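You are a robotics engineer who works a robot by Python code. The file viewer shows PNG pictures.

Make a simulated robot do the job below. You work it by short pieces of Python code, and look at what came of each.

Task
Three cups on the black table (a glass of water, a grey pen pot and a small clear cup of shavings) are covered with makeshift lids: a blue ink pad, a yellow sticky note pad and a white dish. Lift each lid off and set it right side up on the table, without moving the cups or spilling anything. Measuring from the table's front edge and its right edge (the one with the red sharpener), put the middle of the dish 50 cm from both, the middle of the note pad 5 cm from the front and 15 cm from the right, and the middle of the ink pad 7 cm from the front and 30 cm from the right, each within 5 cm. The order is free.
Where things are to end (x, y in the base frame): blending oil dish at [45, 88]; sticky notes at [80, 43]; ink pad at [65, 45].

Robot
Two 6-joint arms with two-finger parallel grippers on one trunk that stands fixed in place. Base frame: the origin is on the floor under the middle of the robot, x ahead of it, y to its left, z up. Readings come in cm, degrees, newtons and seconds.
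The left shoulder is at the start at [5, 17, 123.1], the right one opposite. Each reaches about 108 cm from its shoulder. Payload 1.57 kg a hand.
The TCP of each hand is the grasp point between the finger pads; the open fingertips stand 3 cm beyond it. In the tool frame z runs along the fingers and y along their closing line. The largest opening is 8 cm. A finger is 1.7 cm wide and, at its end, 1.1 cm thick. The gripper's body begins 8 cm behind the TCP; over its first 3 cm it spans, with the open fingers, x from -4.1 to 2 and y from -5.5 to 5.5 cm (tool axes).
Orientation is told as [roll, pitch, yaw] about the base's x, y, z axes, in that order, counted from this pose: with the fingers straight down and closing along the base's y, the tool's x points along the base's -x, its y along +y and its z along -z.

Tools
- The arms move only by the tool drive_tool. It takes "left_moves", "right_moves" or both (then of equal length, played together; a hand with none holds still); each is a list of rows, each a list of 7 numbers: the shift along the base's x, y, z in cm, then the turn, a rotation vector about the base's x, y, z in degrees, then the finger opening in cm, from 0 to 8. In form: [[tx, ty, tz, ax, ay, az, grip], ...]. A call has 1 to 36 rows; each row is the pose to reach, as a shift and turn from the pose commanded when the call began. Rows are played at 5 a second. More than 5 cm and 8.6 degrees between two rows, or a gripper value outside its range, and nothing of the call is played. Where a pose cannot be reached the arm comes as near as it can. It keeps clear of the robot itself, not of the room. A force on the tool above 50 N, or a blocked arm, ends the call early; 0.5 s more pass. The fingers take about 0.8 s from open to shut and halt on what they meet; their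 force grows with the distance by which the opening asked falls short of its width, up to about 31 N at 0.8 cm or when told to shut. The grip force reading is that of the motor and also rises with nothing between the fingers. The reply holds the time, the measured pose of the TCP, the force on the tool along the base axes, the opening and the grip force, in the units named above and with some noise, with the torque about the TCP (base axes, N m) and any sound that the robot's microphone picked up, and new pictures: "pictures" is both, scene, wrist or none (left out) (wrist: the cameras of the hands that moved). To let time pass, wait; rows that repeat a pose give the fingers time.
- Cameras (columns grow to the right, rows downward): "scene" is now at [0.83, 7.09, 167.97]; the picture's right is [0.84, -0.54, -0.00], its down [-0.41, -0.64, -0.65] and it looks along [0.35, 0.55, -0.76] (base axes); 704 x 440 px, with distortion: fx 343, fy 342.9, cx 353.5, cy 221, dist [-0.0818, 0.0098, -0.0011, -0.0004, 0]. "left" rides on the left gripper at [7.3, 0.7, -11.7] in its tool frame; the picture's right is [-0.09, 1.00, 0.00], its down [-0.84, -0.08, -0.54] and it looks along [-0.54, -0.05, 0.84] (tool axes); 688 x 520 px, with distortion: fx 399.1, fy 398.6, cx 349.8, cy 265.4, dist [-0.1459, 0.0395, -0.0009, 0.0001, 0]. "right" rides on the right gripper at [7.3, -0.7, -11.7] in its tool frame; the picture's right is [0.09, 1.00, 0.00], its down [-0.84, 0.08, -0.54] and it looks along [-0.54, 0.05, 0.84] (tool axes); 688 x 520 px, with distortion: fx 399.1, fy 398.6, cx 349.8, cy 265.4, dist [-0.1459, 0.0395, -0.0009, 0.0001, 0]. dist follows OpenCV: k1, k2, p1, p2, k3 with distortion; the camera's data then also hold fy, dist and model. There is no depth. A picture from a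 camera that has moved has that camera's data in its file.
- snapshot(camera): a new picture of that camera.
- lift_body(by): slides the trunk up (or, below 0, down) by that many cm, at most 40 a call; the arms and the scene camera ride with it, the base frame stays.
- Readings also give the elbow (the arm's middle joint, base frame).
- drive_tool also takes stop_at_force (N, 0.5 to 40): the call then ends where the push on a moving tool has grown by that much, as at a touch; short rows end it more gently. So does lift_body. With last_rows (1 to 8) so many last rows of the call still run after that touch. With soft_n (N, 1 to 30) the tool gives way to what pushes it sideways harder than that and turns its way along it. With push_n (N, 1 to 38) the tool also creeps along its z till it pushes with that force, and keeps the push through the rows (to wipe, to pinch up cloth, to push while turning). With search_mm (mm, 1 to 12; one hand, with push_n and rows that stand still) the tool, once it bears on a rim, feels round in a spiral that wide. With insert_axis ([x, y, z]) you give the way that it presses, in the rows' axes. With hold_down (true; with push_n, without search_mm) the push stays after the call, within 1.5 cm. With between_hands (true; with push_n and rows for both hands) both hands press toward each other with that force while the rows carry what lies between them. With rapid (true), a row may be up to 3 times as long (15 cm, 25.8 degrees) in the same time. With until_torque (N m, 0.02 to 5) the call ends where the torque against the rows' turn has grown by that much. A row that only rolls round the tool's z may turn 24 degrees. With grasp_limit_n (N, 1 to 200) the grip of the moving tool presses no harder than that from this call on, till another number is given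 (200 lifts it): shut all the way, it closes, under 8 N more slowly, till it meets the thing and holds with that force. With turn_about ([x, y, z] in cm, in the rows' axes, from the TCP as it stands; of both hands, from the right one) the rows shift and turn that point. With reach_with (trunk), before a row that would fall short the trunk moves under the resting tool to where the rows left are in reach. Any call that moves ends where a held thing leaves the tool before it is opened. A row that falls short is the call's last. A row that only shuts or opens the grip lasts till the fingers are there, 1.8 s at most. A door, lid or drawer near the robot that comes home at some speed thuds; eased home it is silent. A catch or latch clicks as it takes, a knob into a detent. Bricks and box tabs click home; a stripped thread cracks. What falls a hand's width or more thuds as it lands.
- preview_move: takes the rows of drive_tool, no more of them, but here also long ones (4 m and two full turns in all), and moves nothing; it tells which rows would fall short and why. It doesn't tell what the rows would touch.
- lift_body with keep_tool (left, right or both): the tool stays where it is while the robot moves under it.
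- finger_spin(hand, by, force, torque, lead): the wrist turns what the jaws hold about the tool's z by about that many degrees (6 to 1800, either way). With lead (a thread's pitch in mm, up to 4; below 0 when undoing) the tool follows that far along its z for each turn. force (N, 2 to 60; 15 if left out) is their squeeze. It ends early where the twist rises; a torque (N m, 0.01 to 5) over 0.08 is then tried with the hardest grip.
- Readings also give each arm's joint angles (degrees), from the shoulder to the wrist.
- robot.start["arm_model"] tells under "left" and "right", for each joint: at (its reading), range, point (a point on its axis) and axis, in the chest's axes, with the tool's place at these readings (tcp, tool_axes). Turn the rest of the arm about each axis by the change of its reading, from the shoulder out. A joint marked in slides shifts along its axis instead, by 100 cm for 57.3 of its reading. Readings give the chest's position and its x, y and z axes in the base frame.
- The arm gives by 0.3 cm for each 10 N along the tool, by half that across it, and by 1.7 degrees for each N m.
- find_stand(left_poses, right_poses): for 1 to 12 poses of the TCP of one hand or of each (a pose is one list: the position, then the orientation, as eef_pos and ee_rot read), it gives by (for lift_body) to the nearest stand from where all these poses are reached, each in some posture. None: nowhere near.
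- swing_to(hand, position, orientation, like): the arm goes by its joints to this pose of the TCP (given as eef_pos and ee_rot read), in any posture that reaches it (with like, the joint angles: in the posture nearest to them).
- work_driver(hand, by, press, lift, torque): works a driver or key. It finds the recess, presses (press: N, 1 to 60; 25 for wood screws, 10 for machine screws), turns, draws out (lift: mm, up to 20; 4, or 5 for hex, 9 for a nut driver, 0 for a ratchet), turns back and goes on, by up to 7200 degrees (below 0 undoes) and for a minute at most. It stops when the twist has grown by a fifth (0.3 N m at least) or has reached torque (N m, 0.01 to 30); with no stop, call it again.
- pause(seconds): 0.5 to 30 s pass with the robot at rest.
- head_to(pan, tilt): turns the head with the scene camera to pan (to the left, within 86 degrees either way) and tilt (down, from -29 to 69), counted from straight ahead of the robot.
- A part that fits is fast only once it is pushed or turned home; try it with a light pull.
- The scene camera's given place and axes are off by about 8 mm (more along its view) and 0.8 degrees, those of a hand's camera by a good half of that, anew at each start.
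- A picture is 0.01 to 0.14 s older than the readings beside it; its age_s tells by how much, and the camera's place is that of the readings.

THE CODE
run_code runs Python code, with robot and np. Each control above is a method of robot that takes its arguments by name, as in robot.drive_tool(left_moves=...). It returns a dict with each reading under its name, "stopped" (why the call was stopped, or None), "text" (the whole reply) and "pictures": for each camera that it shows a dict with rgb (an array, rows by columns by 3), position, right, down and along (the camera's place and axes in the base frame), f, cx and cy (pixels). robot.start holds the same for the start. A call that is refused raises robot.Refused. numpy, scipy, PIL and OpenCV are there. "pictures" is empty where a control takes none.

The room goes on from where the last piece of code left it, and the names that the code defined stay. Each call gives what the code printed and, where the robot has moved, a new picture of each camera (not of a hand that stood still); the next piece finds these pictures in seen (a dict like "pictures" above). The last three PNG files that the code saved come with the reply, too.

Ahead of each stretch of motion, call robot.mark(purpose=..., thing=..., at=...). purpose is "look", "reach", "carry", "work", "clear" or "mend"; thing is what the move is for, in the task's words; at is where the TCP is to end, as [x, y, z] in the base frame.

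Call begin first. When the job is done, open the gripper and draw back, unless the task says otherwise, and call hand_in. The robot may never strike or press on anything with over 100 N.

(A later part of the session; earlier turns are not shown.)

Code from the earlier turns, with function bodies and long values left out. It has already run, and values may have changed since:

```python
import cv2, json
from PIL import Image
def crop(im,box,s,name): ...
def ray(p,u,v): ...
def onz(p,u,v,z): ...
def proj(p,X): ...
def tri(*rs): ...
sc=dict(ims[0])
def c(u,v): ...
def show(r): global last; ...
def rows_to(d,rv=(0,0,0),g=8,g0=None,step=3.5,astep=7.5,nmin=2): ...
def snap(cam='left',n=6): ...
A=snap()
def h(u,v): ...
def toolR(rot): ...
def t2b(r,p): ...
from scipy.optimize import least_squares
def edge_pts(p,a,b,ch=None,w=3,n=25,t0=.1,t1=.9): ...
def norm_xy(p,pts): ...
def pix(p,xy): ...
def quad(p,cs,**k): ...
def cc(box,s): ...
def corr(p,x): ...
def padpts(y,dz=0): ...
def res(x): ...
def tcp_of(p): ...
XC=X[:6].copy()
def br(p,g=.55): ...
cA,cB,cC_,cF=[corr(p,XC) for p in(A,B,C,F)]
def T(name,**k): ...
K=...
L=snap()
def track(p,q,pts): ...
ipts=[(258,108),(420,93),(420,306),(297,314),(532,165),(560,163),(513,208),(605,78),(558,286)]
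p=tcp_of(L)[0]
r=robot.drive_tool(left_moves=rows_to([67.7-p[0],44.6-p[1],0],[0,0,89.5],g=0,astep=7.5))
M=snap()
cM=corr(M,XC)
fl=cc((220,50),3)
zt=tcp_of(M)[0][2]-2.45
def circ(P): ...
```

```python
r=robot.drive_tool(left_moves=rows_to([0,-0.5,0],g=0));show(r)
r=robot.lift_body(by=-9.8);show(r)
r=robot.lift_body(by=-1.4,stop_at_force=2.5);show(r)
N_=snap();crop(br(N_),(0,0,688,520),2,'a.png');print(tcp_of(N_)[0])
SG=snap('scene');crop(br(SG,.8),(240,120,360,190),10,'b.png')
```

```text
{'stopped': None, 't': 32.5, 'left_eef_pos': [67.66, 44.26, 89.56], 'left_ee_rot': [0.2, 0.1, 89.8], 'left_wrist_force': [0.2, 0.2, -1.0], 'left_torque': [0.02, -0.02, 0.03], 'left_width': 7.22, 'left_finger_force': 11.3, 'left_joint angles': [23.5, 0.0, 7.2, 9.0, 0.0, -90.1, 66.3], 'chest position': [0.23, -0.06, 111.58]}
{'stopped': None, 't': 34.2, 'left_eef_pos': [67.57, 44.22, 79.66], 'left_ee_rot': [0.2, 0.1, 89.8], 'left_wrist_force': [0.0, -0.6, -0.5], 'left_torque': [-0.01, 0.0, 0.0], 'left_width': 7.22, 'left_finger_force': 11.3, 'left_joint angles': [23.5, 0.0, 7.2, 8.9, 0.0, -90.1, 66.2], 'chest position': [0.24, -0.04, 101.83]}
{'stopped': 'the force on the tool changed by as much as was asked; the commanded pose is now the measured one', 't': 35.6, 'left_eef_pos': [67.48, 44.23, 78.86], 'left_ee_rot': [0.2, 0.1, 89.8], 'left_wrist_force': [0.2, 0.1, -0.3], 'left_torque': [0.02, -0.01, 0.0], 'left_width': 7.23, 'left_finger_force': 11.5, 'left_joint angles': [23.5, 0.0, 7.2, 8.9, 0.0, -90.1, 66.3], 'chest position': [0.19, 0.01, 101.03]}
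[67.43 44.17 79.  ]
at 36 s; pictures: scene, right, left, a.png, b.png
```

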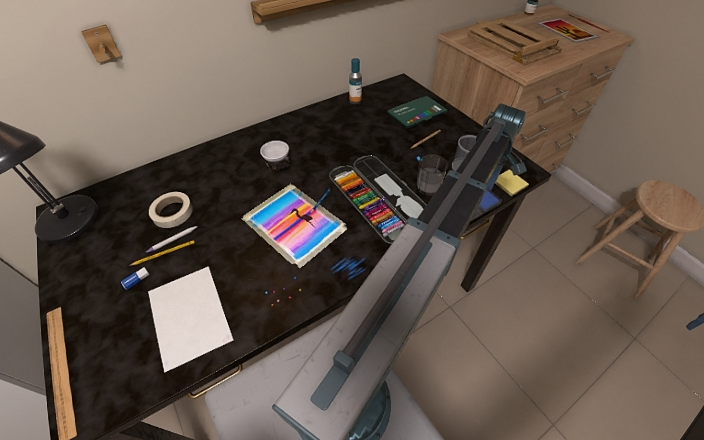

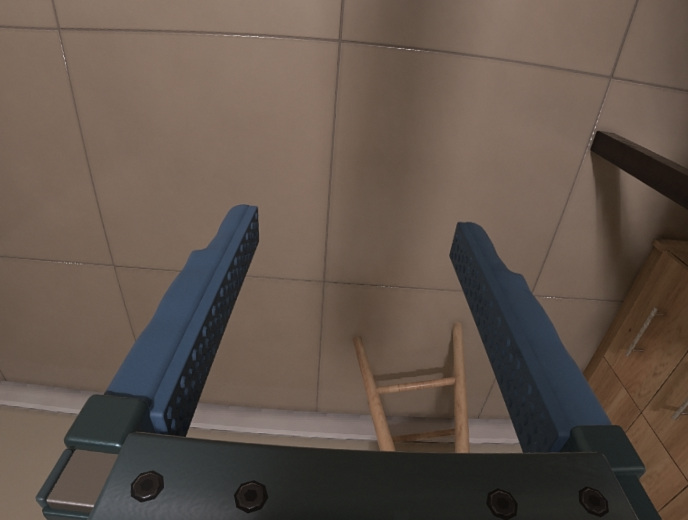

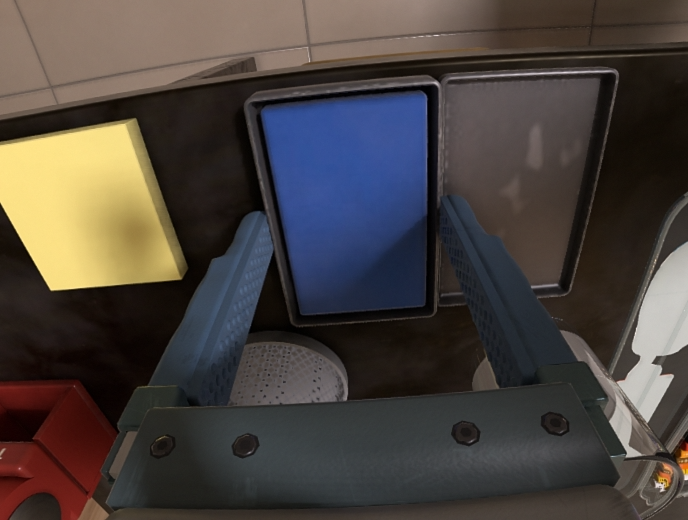

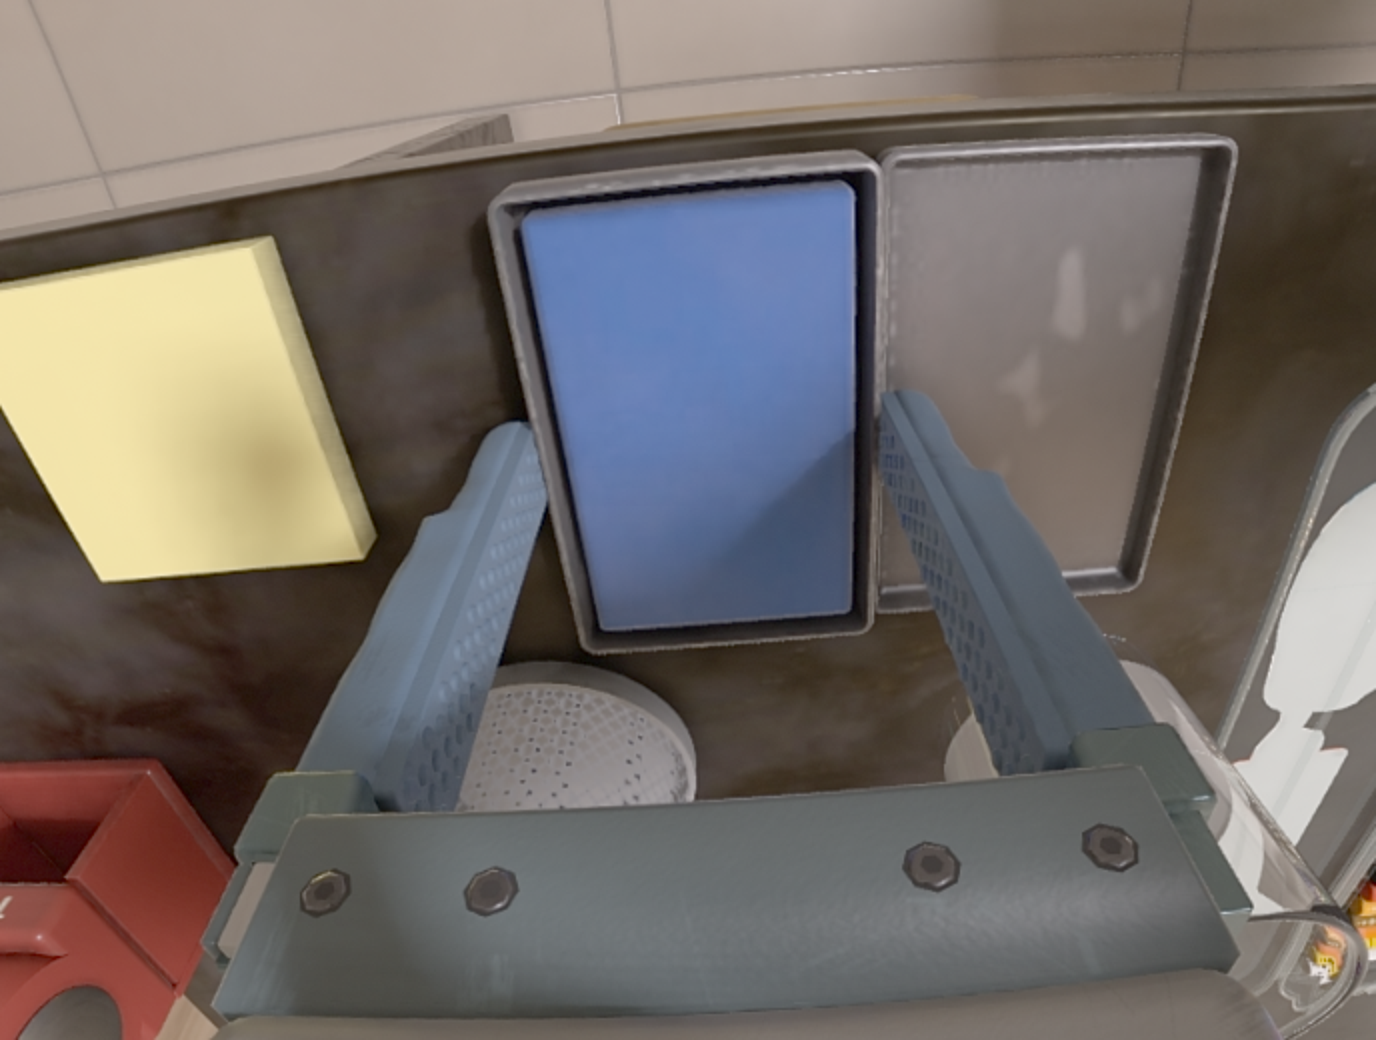

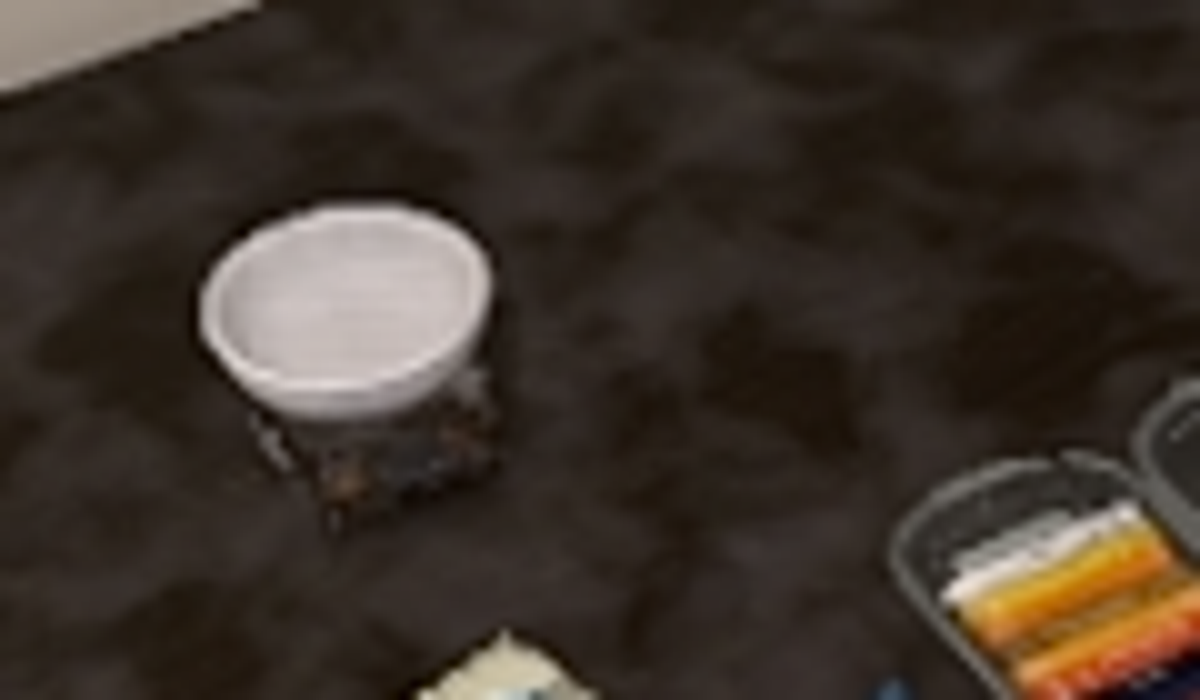

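```python
# scene camera correction from points measured by the hand camera
f9=cc((380,160),9)
kn=[((95,38,75),(525,219.3)),((69.16,58.75,85.7),f9(535,288)),((76.7,58.77,85.7),f9(688,202)),((76.7,51.23,85.7),f9(833,322)),((69.17,51.2,85.7),f9(682,410)),((64.45,71.23,75.4),f9(205,316)),((79.3,73.29,75.5),f9(452,148)),((52.5,61.9,84.95),f9(135,418)),((63.3,62,84.95),f9(362,300))]
s2=least_squares(lambda x:np.r_[x[:3]/.8,x[3:]/.8,np.concatenate([(proj(corr(sc,x),P)[0]-uv)/.4 for P,uv in kn])],np.zeros(6));XS=s2.x;print(XS,s2.fun[6:])
f8=cc((250,165),8);f10=cc((240,120),10)
s0,s1=corr(sc,XS),corr(SG,XS)
print(tri(ray(s0,*f8(286,278)),ray(s1,*f10(347,300))))
for z in(80,81,82,83):
    print(z,circ([onz(s1,*f10(*q),z) for q in[(200,315),(240,245),(365,201),(460,228),(494,285),(440,362),(320,398),(230,368)]]))
print([onz(s1,*f10(*q),75) for q in[(335,530),(497,462)]])
print('bottle',onz(s1,356,100,75))
print(robot.preview_move(left_moves=[[-35,30,0,0,0,0,8],[-43,42,0,0,0,0,8]])['text'])
```

```text
[ 0.31 -0.13 -0.13 -1.2   0.27 -0.22] [ 0.84 -0.2   1.89 -2.12  0.01  0.81 -1.35  1.21 -0.23 -0.67  0.44 -0.51
 -1.51  1.03 -0.32  0.15  0.21  0.39]
(array([25.04, 87.88, 80.34]), [np.float64(0.07428232653181895), np.float64(0.07428232653182416)])
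80 (array([25.17, 88.47]), np.float64(4.49), array([-0.08, -0.04,  0.15, -0.04, -0.06, -0.05,  0.16, -0.04]))
81 (array([24.8 , 87.24]), np.float64(4.42), array([-0.08, -0.04,  0.14, -0.04, -0.06, -0.05,  0.16, -0.04]))
82 (array([24.44, 86.01]), np.float64(4.35), array([-0.08, -0.04,  0.14, -0.04, -0.06, -0.05,  0.16, -0.04]))
83 (array([24.07, 84.78]), np.float64(4.29), array([-0.07, -0.04,  0.14, -0.04, -0.06, -0.05,  0.15, -0.04]))
[array([22.11, 84.6 , 75.  ]), array([27.62, 84.71, 75.  ])]
bottle [ 65.27 104.92  75.  ]
every row is in reach
at 36 s; pictures: scene
```

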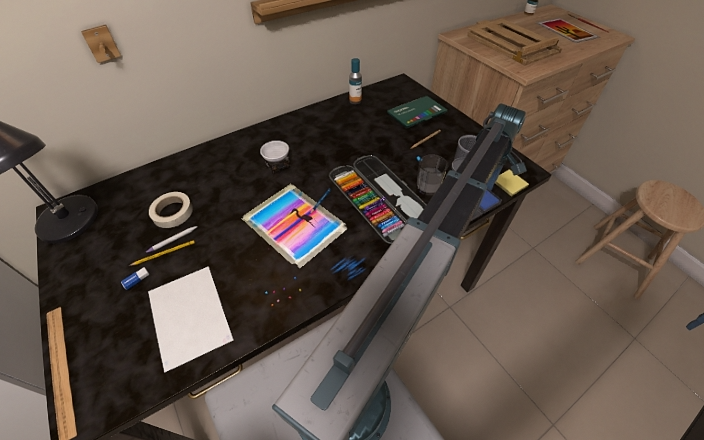

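```python
robot.mark(purpose='clear',thing='blue ink pad',at=[67.5,44.2,90.5])
r=robot.drive_tool(left_moves=[[0,0,0,0,0,0,8]]);show(r)
r=robot.lift_body(by=11.6);show(r)
O=snap();p=tcp_of(O)[0];print(p)
crop(br(O),(0,0,688,520),1.5,'b.png')
assert r['left_width']>7.9 and p[2]>90
robot.mark(purpose='reach',thing='white dish',at=[30,87.5,82])
r=robot.drive_tool(left_moves=rows_to([27.5-p[0],75-p[1],0],step=4.6));show(r)
Q=snap();crop(Q['rgb'],(0,0,688,520),2,'a.png');print(tcp_of(Q)[0])
```

```text
{'stopped': None, 't': 36.3, 'left_eef_pos': [67.54, 44.19, 78.96], 'left_ee_rot': [0.3, 0.1, 89.8], 'left_wrist_force': [0.5, 0.3, -0.7], 'left_torque': [-0.01, -0.01, -0.04], 'left_width': 7.99, 'left_finger_force': 0.1, 'left_joint angles': [23.5, 0.0, 7.2, 8.9, 0.0, -90.2, 66.3], 'chest position': [0.19, 0.01, 101.04]}
{'stopped': None, 't': 38.2, 'left_eef_pos': [67.66, 44.17, 90.43], 'left_ee_rot': [0.3, 0.1, 89.8], 'left_wrist_force': [-0.2, 0.2, 0.2], 'left_torque': [0.02, -0.01, 0.0], 'left_width': 7.99, 'left_finger_force': 0.0, 'left_joint angles': [23.5, 0.0, 7.2, 9.0, 0.0, -90.2, 66.3], 'chest position': [0.16, -0.02, 112.71]}
[67.6  44.19 90.68]
{'stopped': None, 't': 41.9, 'left_eef_pos': [27.34, 74.9, 90.59], 'left_ee_rot': [0.3, 0.2, 89.8], 'left_wrist_force': [1.6, 0.0, 0.4], 'left_torque': [0.01, -0.01, 0.03], 'left_width': 7.99, 'left_finger_force': 0.0, 'left_joint angles': [68.9, 0.0, 5.6, 7.1, -0.1, -90.2, 20.9], 'chest position': [0.04, 0.06, 112.7]}
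[27.23 74.89 90.74]
at 42 s; pictures: scene, right, left, b.png, a.png
```

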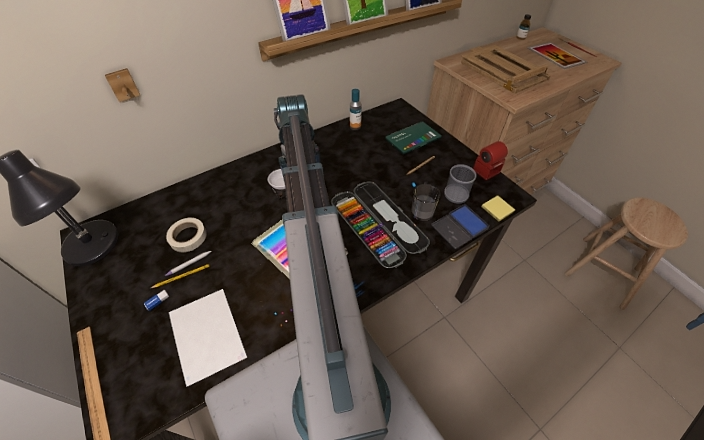

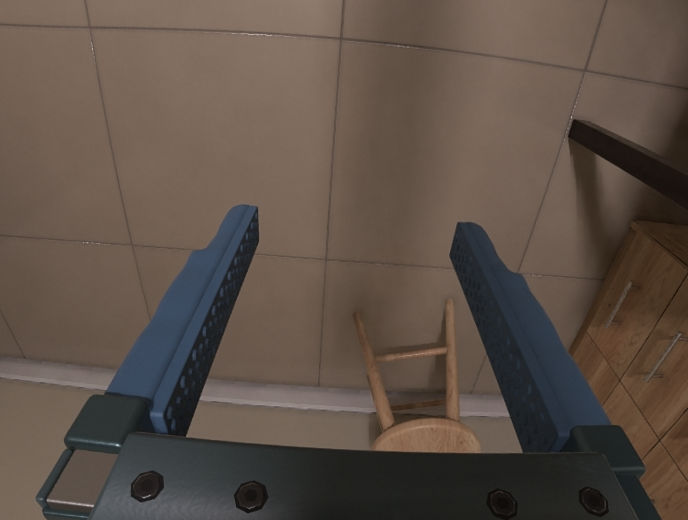

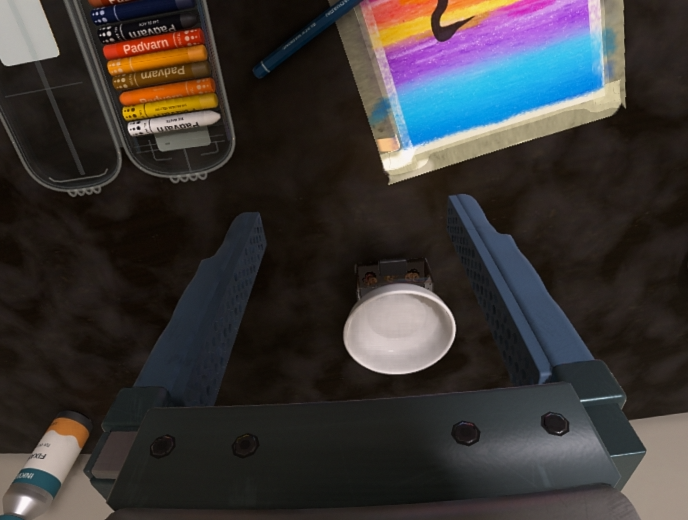

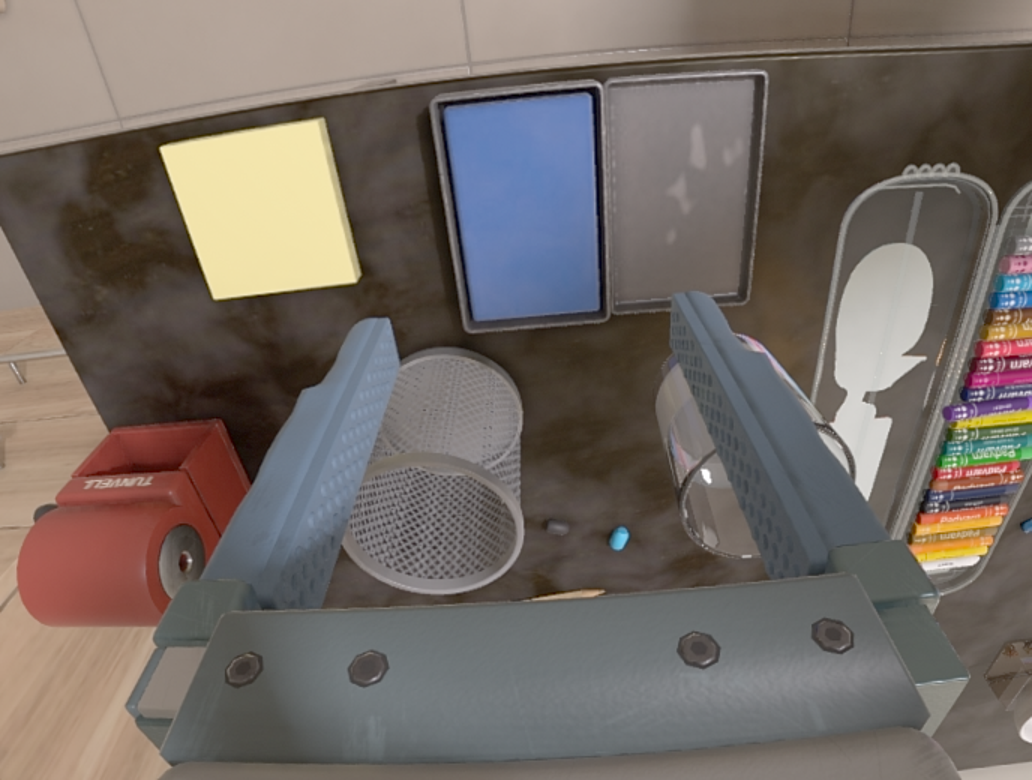

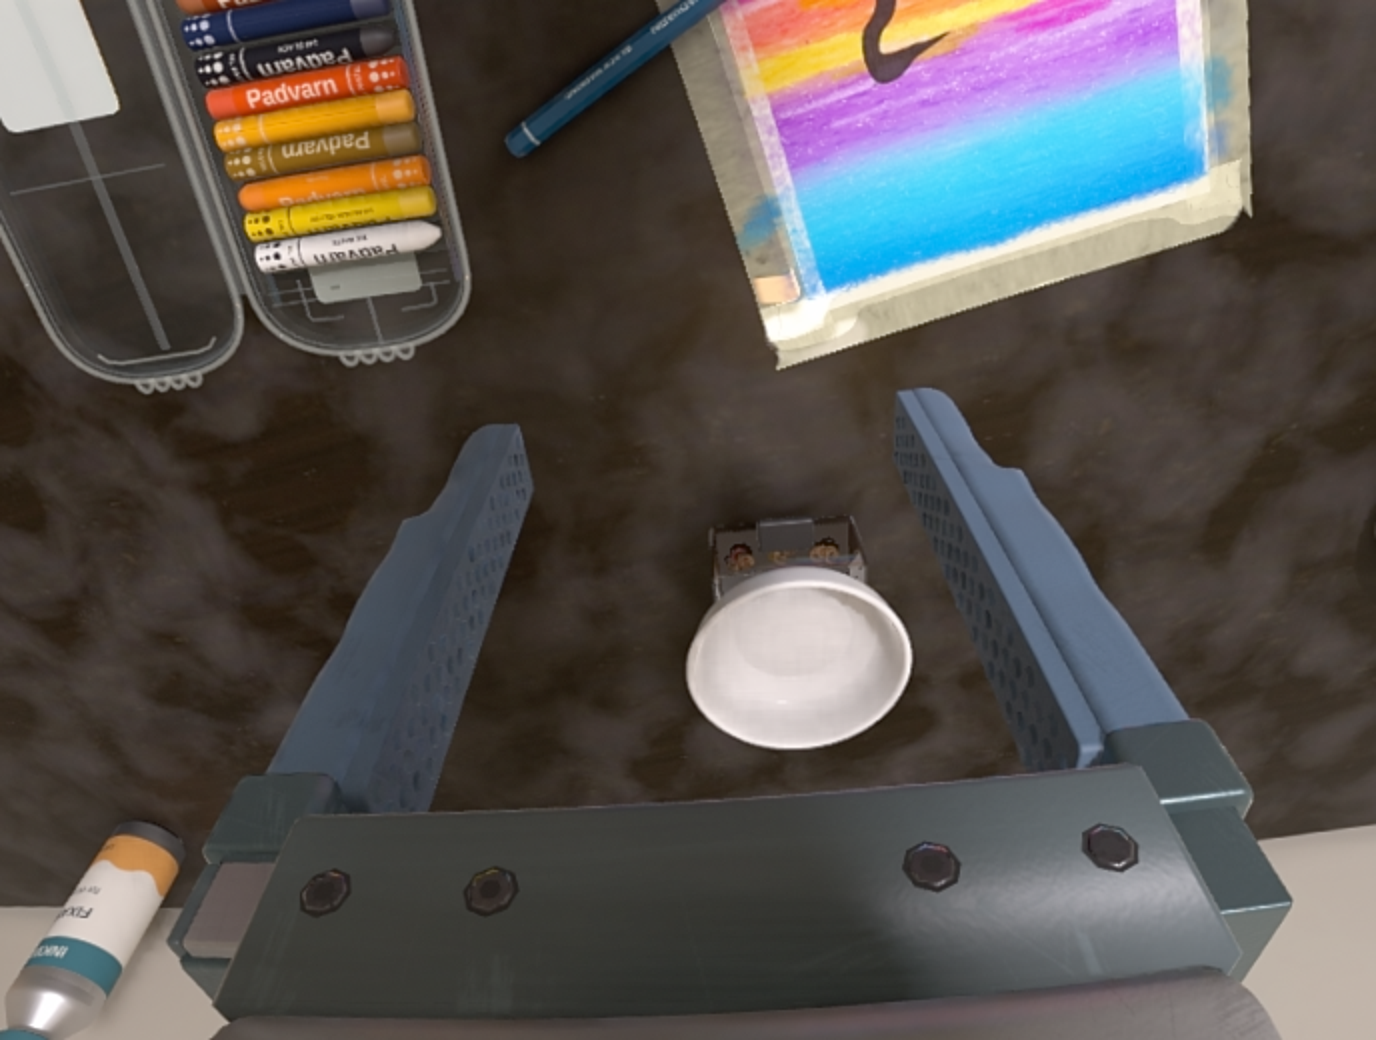

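```python
def st(p,lo,hi): return np.clip((p['avg']-lo)/(hi-lo)*255,0,255).astype(np.uint8)
crop(st(Q,0,220),(330,245,470,385),8,'a.png')
crop(br(O,.8),(640,410,688,510),10,'b.png')
crop(br(A,.8),(640,345,688,435),10,'c.png')
cQ=corr(Q,XC)
for z in(80,81,82,83):
    print(z,circ([onz(cQ,*h(*q),z) for q in[(687,672),(700,710),(735,738),(790,749),(850,735),(895,700),(912,657)]]))
print([onz(cQ,*h(*q),75) for q in[(710,524),(856,514)]])
```

```text
80 (array([24.7 , 89.15]), np.float64(4.43), array([-0.01, -0.02,  0.02,  0.04, -0.03, -0.04,  0.04]))
81 (array([24.8 , 88.21]), np.float64(4.23), array([-0.01, -0.02,  0.02,  0.03, -0.03, -0.04,  0.04]))
82 (array([24.89, 87.26]), np.float64(4.04), array([-0.01, -0.02,  0.02,  0.03, -0.03, -0.04,  0.04]))
83 (array([24.98, 86.31]), np.float64(3.85), array([-0.01, -0.02,  0.02,  0.03, -0.03, -0.04,  0.04]))
[array([27.78, 85.08, 75.  ]), array([21.67, 85.17, 75.  ])]
at 42 s; pictures: a.png, b.png, c.png
```

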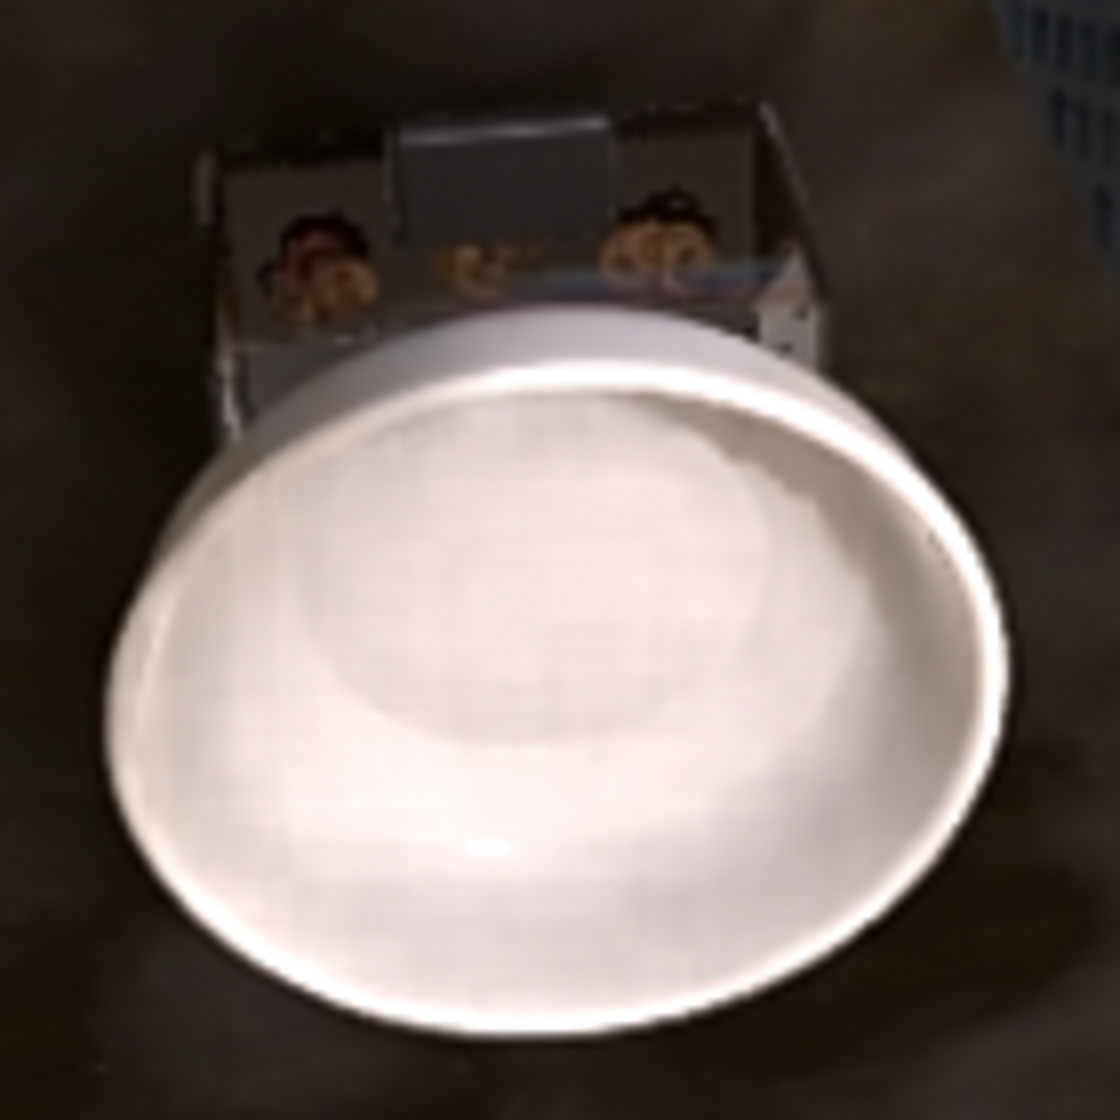

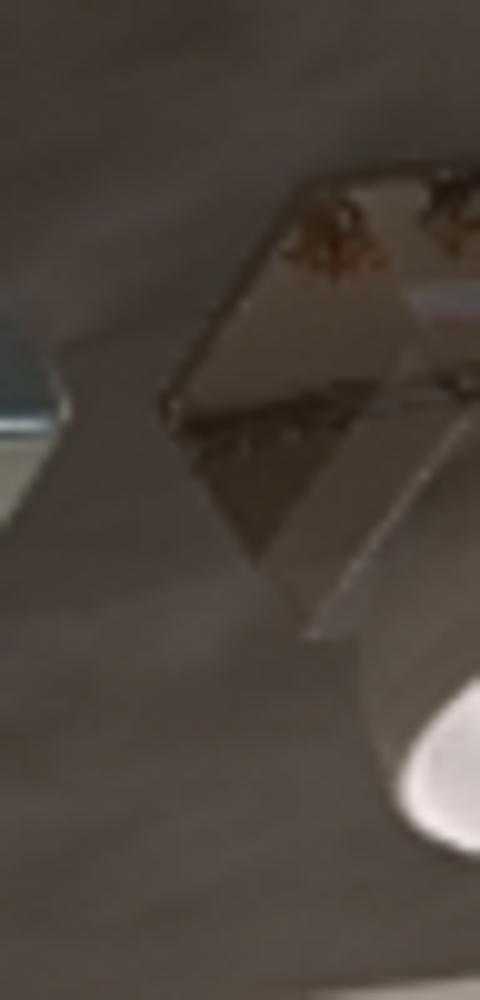

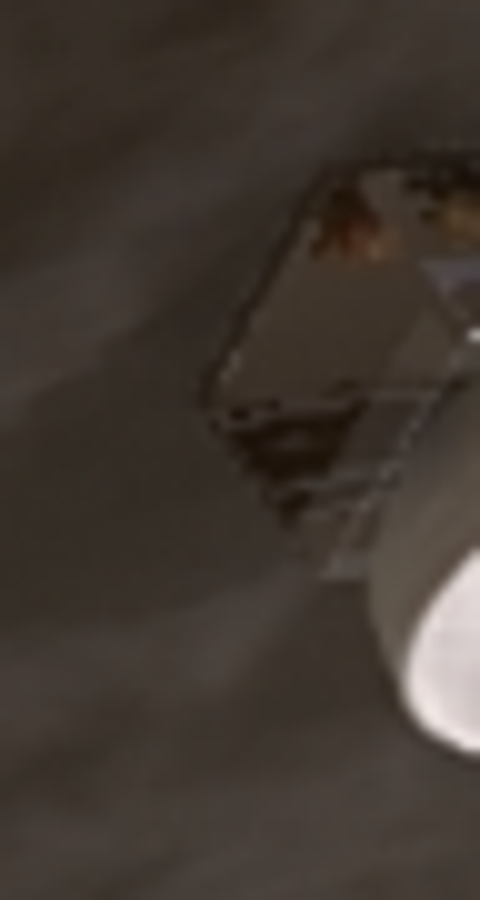

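```python
cO=corr(O,XC);fo=cc((640,410),10);fa3=cc((640,345),10);fq=cc((330,245),8)
obs=[(cQ,[fq(*q) for q in[(105,720),(150,850),(300,980),(540,1036),(760,985),(930,860),(1008,680),(960,525),(820,415),(600,362),(400,388)]]),
     (cO,[fo(*q) for q in[(478,680),(430,730),(400,785),(420,830),(475,853)]]),
     (cA,[fa3(*q) for q in[(478,550),(435,605),(407,680),(425,730),(475,752)]])]
def rr(x): return np.array([np.linalg.norm(onz(p,*q,x[2])[:2]-x[:2])-x[3] for p,qs in obs for q in qs])
s3=least_squares(rr,[24.8,88,81,4.2]);print(s3.x,s3.fun);Dc=s3.x
for z in(78,78.5,79,79.5,80):
    print(z,circ([onz(cQ,*fq(*q),z) for q in[(295,560),(330,660),(430,728),(540,745),(660,715),(745,640),(775,560)]])[:2])
# outer silhouette: radius bound at each height
for z in np.arange(Dc[2],Dc[2]-3.6,-.5):
    print(round(z,2),np.array([np.linalg.norm(onz(p,*q,z)[:2]-Dc[:2]) for p,q in[(cQ,fq(560,305)),(cQ,fq(300,385)),(cQ,fq(200,478)),(cQ,fq(150,570)),(cQ,fq(820,372)),(cQ,fq(900,450)),(cO,fo(360,660)),(cO,fo(372,740)),(cO,fo(385,560)),(cA,fa3(370,580)),(cA,fa3(382,645))]]))
print('cup',tri(ray(cO,*fo(305,637)),ray(cA,*fa3(322,578))),onz(cO,*fo(160,410),75),onz(cO,*fo(300,185),75),[onz(cO,*fo(305,637),z) for z in(78,78.5,79)])
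```

```text
[24.77 88.03 81.06  4.21] [ 0.08 -0.01 -0.    0.15  0.1   0.03 -0.01 -0.05 -0.09 -0.02  0.07  0.02
 -0.08 -0.07 -0.08 -0.03  0.17  0.02 -0.05 -0.05 -0.09]
78 (array([24.68, 88.73]), np.float64(2.47))
78.5 (array([24.72, 88.31]), np.float64(2.43))
79 (array([24.77, 87.88]), np.float64(2.38))
79.5 (array([24.81, 87.45]), np.float64(2.33))
80 (array([24.85, 87.02]), np.float64(2.28))
81.06 [4.81 4.72 4.52 4.3  4.51 4.23 6.42 4.88 8.28 5.75 4.74]
80.56 [4.45 4.4  4.26 4.13 4.24 4.05 5.31 4.2  7.02 4.97 4.23]
80.06 [4.09 4.08 4.02 4.   4.   3.91 4.37 3.96 5.8  4.3  3.95]
79.56 [3.73 3.77 3.81 3.91 3.78 3.82 3.72 4.23 4.63 3.79 3.92]
79.06 [3.38 3.47 3.63 3.86 3.59 3.76 3.52 4.93 3.59 3.5  4.17]
78.56 [3.02 3.19 3.49 3.85 3.43 3.75 3.86 5.91 2.8  3.49 4.65]
78.06 [2.67 2.93 3.39 3.9  3.32 3.79 4.6  7.05 2.52 3.77 5.29]
77.56 [2.32 2.7  3.33 3.98 3.25 3.88 5.6  8.29 2.9  4.27 6.05]
cup (array([27.82, 90.57, 78.51]), [np.float64(0.033329703047497335), np.float64(0.033329703047482985)]) [27.66 90.66 75.  ] [27.8  85.13 75.  ] [array([26.95, 91.72, 78.  ]), array([27.75, 90.62, 78.5 ]), array([28.56, 89.52, 79.  ])]
at 42 s; pictures: none, as the robot has not moved
```

```python
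p=tcp_of(Q)[0]
rows=rows_to([29.27-p[0],88.03-p[1],0],[0,16,0],g=3.2,g0=8)
for w in rows: w[2]=float(22*(1-np.cos(np.radians(w[4]))))
t=robot.preview_move(left_moves=rows)['text'];print(t)
if 'every row' in t:
    robot.mark(purpose='reach',thing='white dish',at=[29.3,88,82.8])
    r=robot.drive_tool(left_moves=rows);show(r)
    U=snap();crop(st(U,0,230),(300,40,560,280),4,'a.png');print(tcp_of(U))
```

```text
every row is in reach
{'stopped': None, 't': 43.7, 'left_eef_pos': [29.57, 88.16, 91.39], 'left_ee_rot': [16.2, 0.0, 89.9], 'left_wrist_force': [0.8, 0.5, -0.1], 'left_torque': [-0.01, -0.03, -0.03], 'left_width': 5.18, 'left_finger_force': 0.1, 'left_joint angles': [66.7, 0.0, 10.0, 11.4, -14.9, -96.3, 22.4], 'chest position': [0.05, 0.08, 112.69]}
(array([29.56, 88.06, 91.65]), array([[-0.  , -0.96, -0.28],
       [-1.  ,  0.  , -0.  ],
       [ 0.  ,  0.28, -0.96]]))
at 44 s; pictures: scene, left, a.png
```

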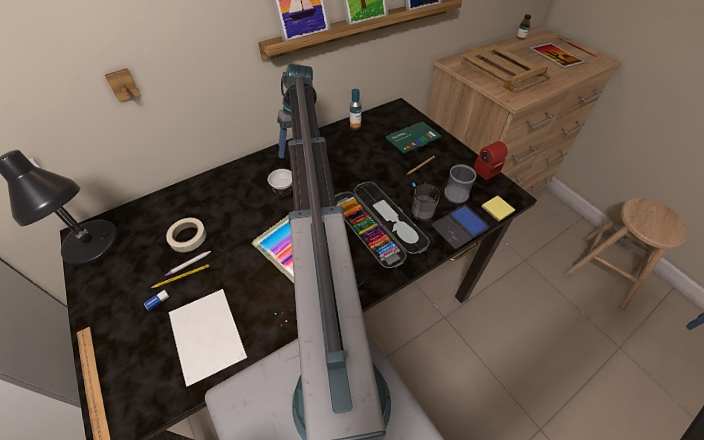

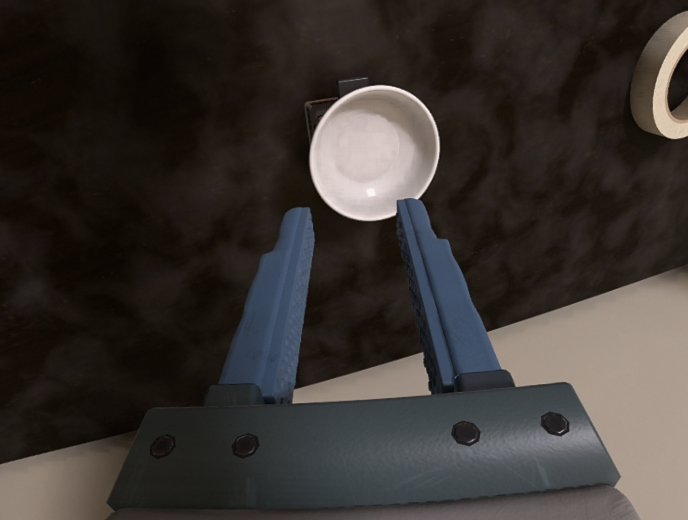

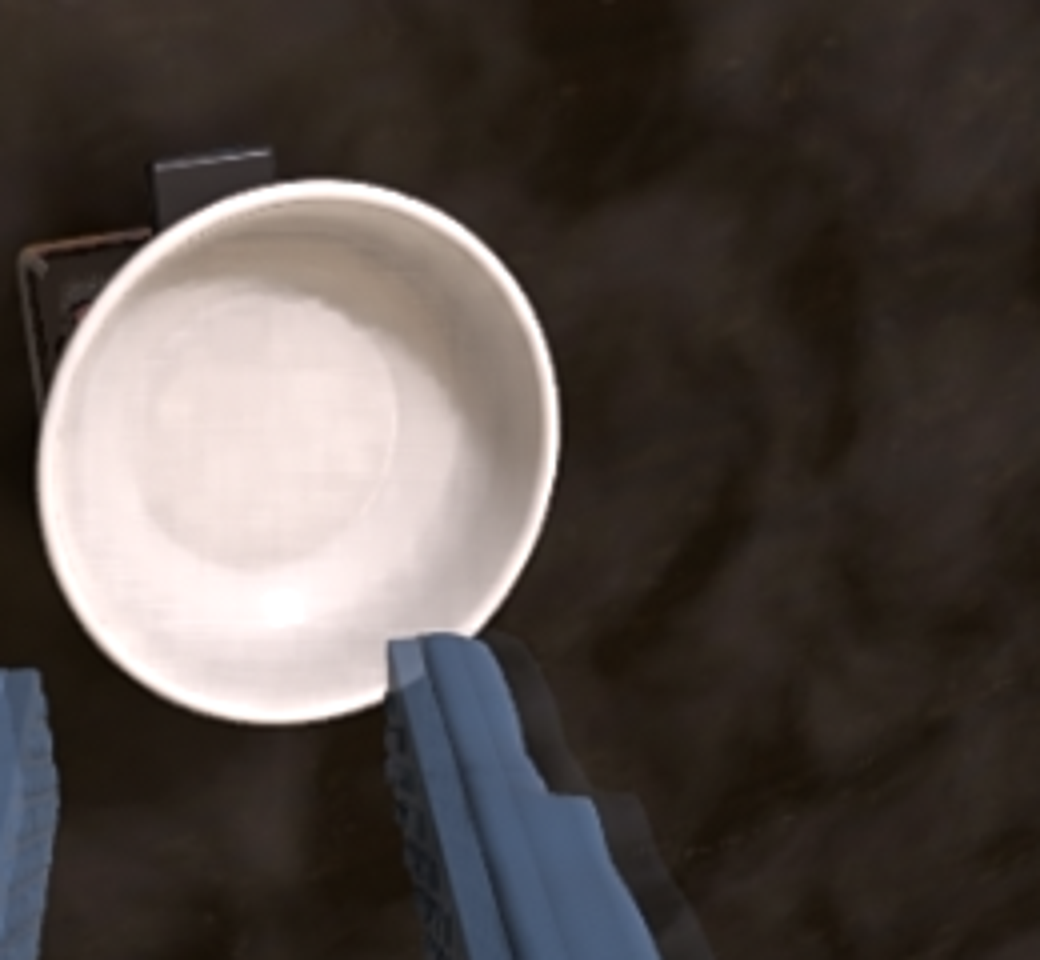

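```python
U=snap();cU=corr(U,XC);fu=cc((300,40),4)
obs=obs[:3]+[(cU,[fu(*q) for q in[(38,470),(60,360),(130,255),(230,195),(325,180),(440,212),(525,300),(560,420),(535,550),(480,632),(370,708),(275,724),(160,695),(70,600)]])]
s3=least_squares(rr,[24.8,88,81,4.2]);print(s3.x,s3.fun);Dc=s3.x
for z in(80.8,81.1,81.4):print(z,circ([onz(cU,*q,z) for q in obs[3][1]])[:2],circ([onz(cQ,*q,z) for q in obs[0][1]])[:2])
print('inner',circ([onz(cU,*fu(*q),Dc[2]) for q in[(325,200),(440,234),(542,420),(150,262),(515,550)]])[:2])
for z in(78.5,79):print(z,circ([onz(cU,*fu(*q),z) for q in[(397,420),(370,505),(300,562),(240,570),(165,535),(135,460),(175,335),(240,298),(370,340)]])[:2])
print(tcp_of(U)[0], onz(cU,*fu(18,252),78.5))
```

```text
[24.8  88.04 81.07  4.22] [ 0.03 -0.06 -0.05  0.11  0.08  0.03  0.01 -0.04 -0.08 -0.01  0.06  0.
 -0.11 -0.1  -0.12 -0.09  0.15 -0.   -0.09 -0.09 -0.13  0.08  0.1   0.12
  0.04 -0.02 -0.08 -0.12 -0.05  0.05  0.08  0.12  0.08  0.08  0.04]
80.8 (array([24.77, 88.18]), np.float64(4.31)) (array([24.76, 88.32]), np.float64(4.28))
81.1 (array([24.87, 88.07]), np.float64(4.26)) (array([24.79, 88.04]), np.float64(4.23))
81.4 (array([24.97, 87.97]), np.float64(4.2)) (array([24.82, 87.76]), np.float64(4.17))
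inner (array([24.98, 88.13]), np.float64(4.05))
78.5 (array([24.71, 88.24]), np.float64(2.35))
79 (array([24.87, 88.08]), np.float64(2.3))
[29.56 88.05 91.65] [28.47 84.68 78.5 ]
at 44 s; pictures: none, as the robot has not moved
```

```python
r=robot.lift_body(by=-8.85);show(r)
W=snap();crop(st(W,0,230),(270,90,570,350),4,'a.png');p,Rt=tcp_of(W);print(p)
cW=corr(W,XC)
import PIL.ImageDraw as ID
im=Image.open('a.png');d=ID.Draw(im)
for a in np.radians(np.arange(0,360,15)):
    u,v=proj(cW,[24.85+4.22*np.cos(a),88.05+4.22*np.sin(a),81.1])[0];u=(u+.5-270)*4;v=(v+.5-90)*4;d.ellipse((u-3,v-3,u+3,v+3),fill='red')
im.save('a.png')
```

```text
{'stopped': None, 't': 46.0, 'left_eef_pos': [29.52, 88.21, 82.49], 'left_ee_rot': [16.4, 0.3, 89.8], 'left_wrist_force': [0.1, -0.2, -0.6], 'left_torque': [-0.02, -0.03, 0.0], 'left_width': 3.18, 'left_finger_force': 0.1, 'left_joint angles': [66.7, 0.0, 10.0, 11.5, -15.0, -96.5, 22.4], 'chest position': [0.1, 0.13, 103.88]}
[29.55 88.17 82.78]
at 46 s; pictures: scene, right, left, a.png
```

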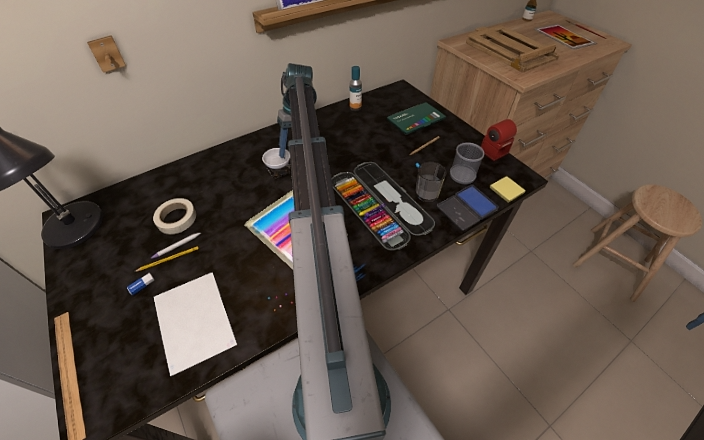

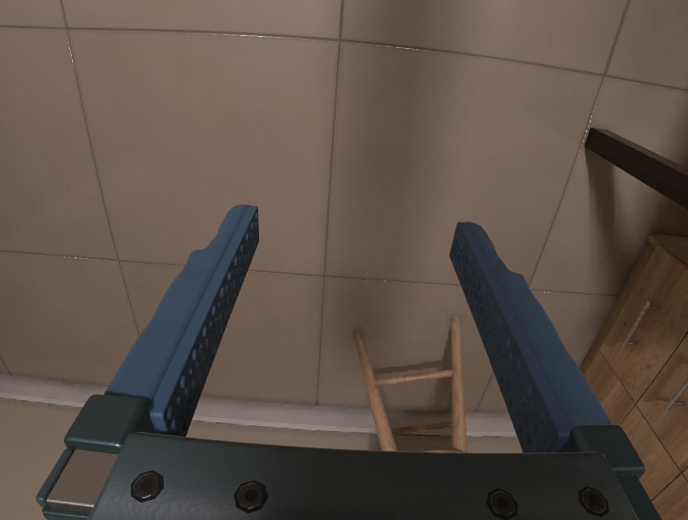

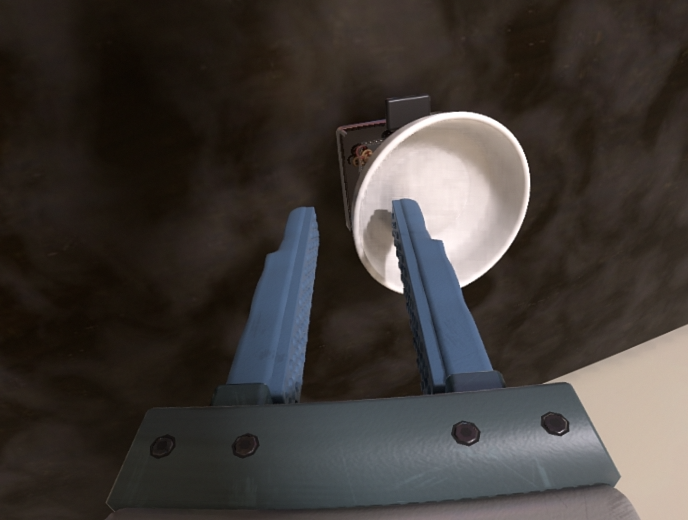

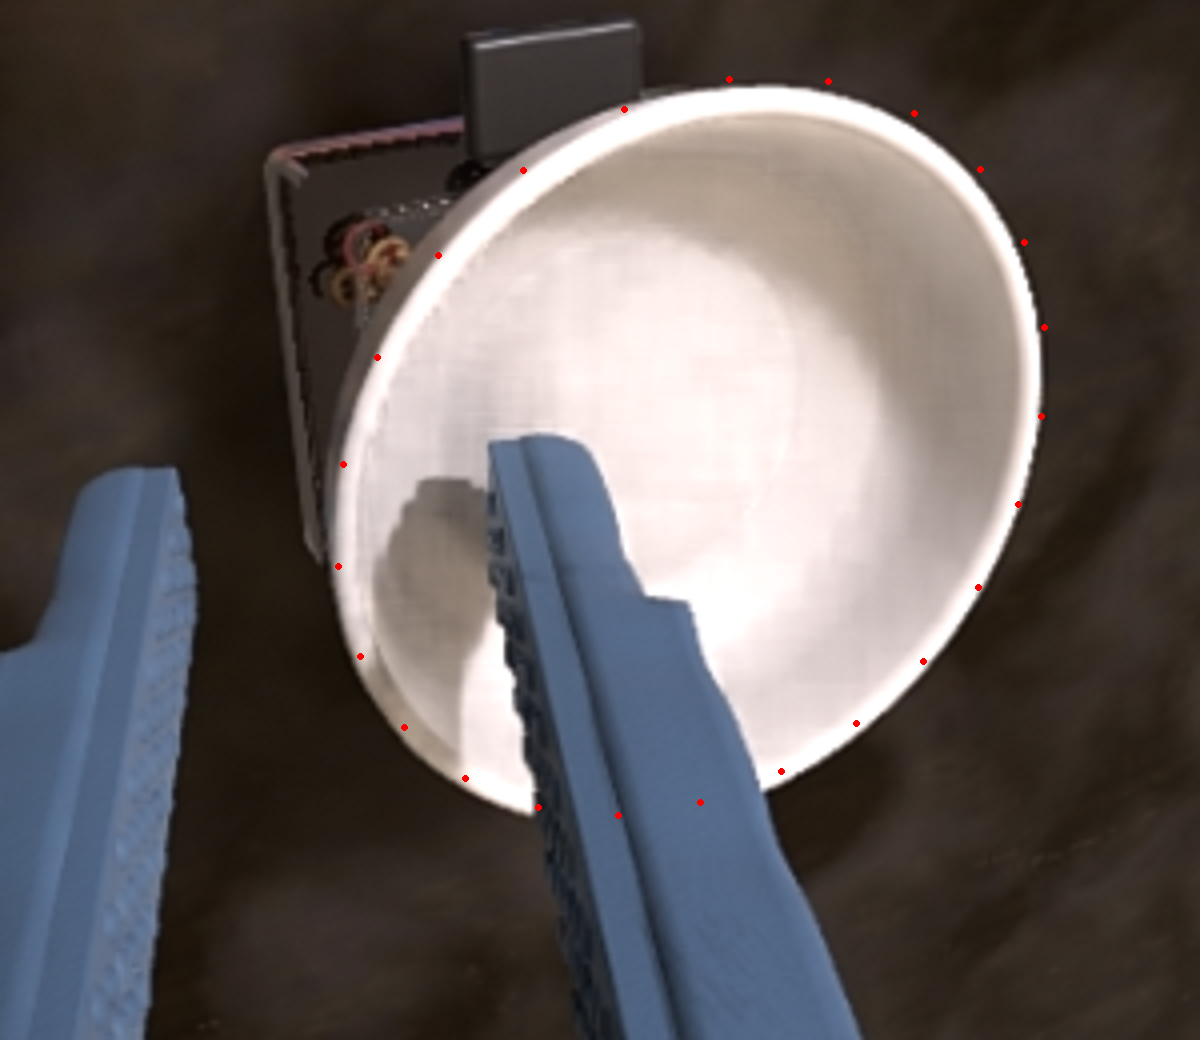

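```python
r=robot.drive_tool(left_moves=[[-.05,0,0,0,0,0,2.2],[-.1,0,0,0,0,0,1.3],[-.1,0,0,0,0,0,0]],grasp_limit_n=14);show(r)
Y=snap();crop(st(Y,0,230),(270,90,570,350),4,'a.png');print(tcp_of(Y)[0])
```

```text
{'stopped': None, 't': 47.8, 'left_eef_pos': [29.54, 88.17, 82.62], 'left_ee_rot': [16.5, 0.2, 90.0], 'left_wrist_force': [0.3, 0.2, 0.1], 'left_torque': [-0.02, 0.0, 0.07], 'left_width': 0.94, 'left_finger_force': 15.8, 'left_joint angles': [66.7, 0.0, 10.0, 11.4, -15.1, -96.5, 22.4], 'chest position': [0.11, 0.13, 103.88]}
[29.37 88.05 82.66]
at 48 s; pictures: scene, left, a.png
```

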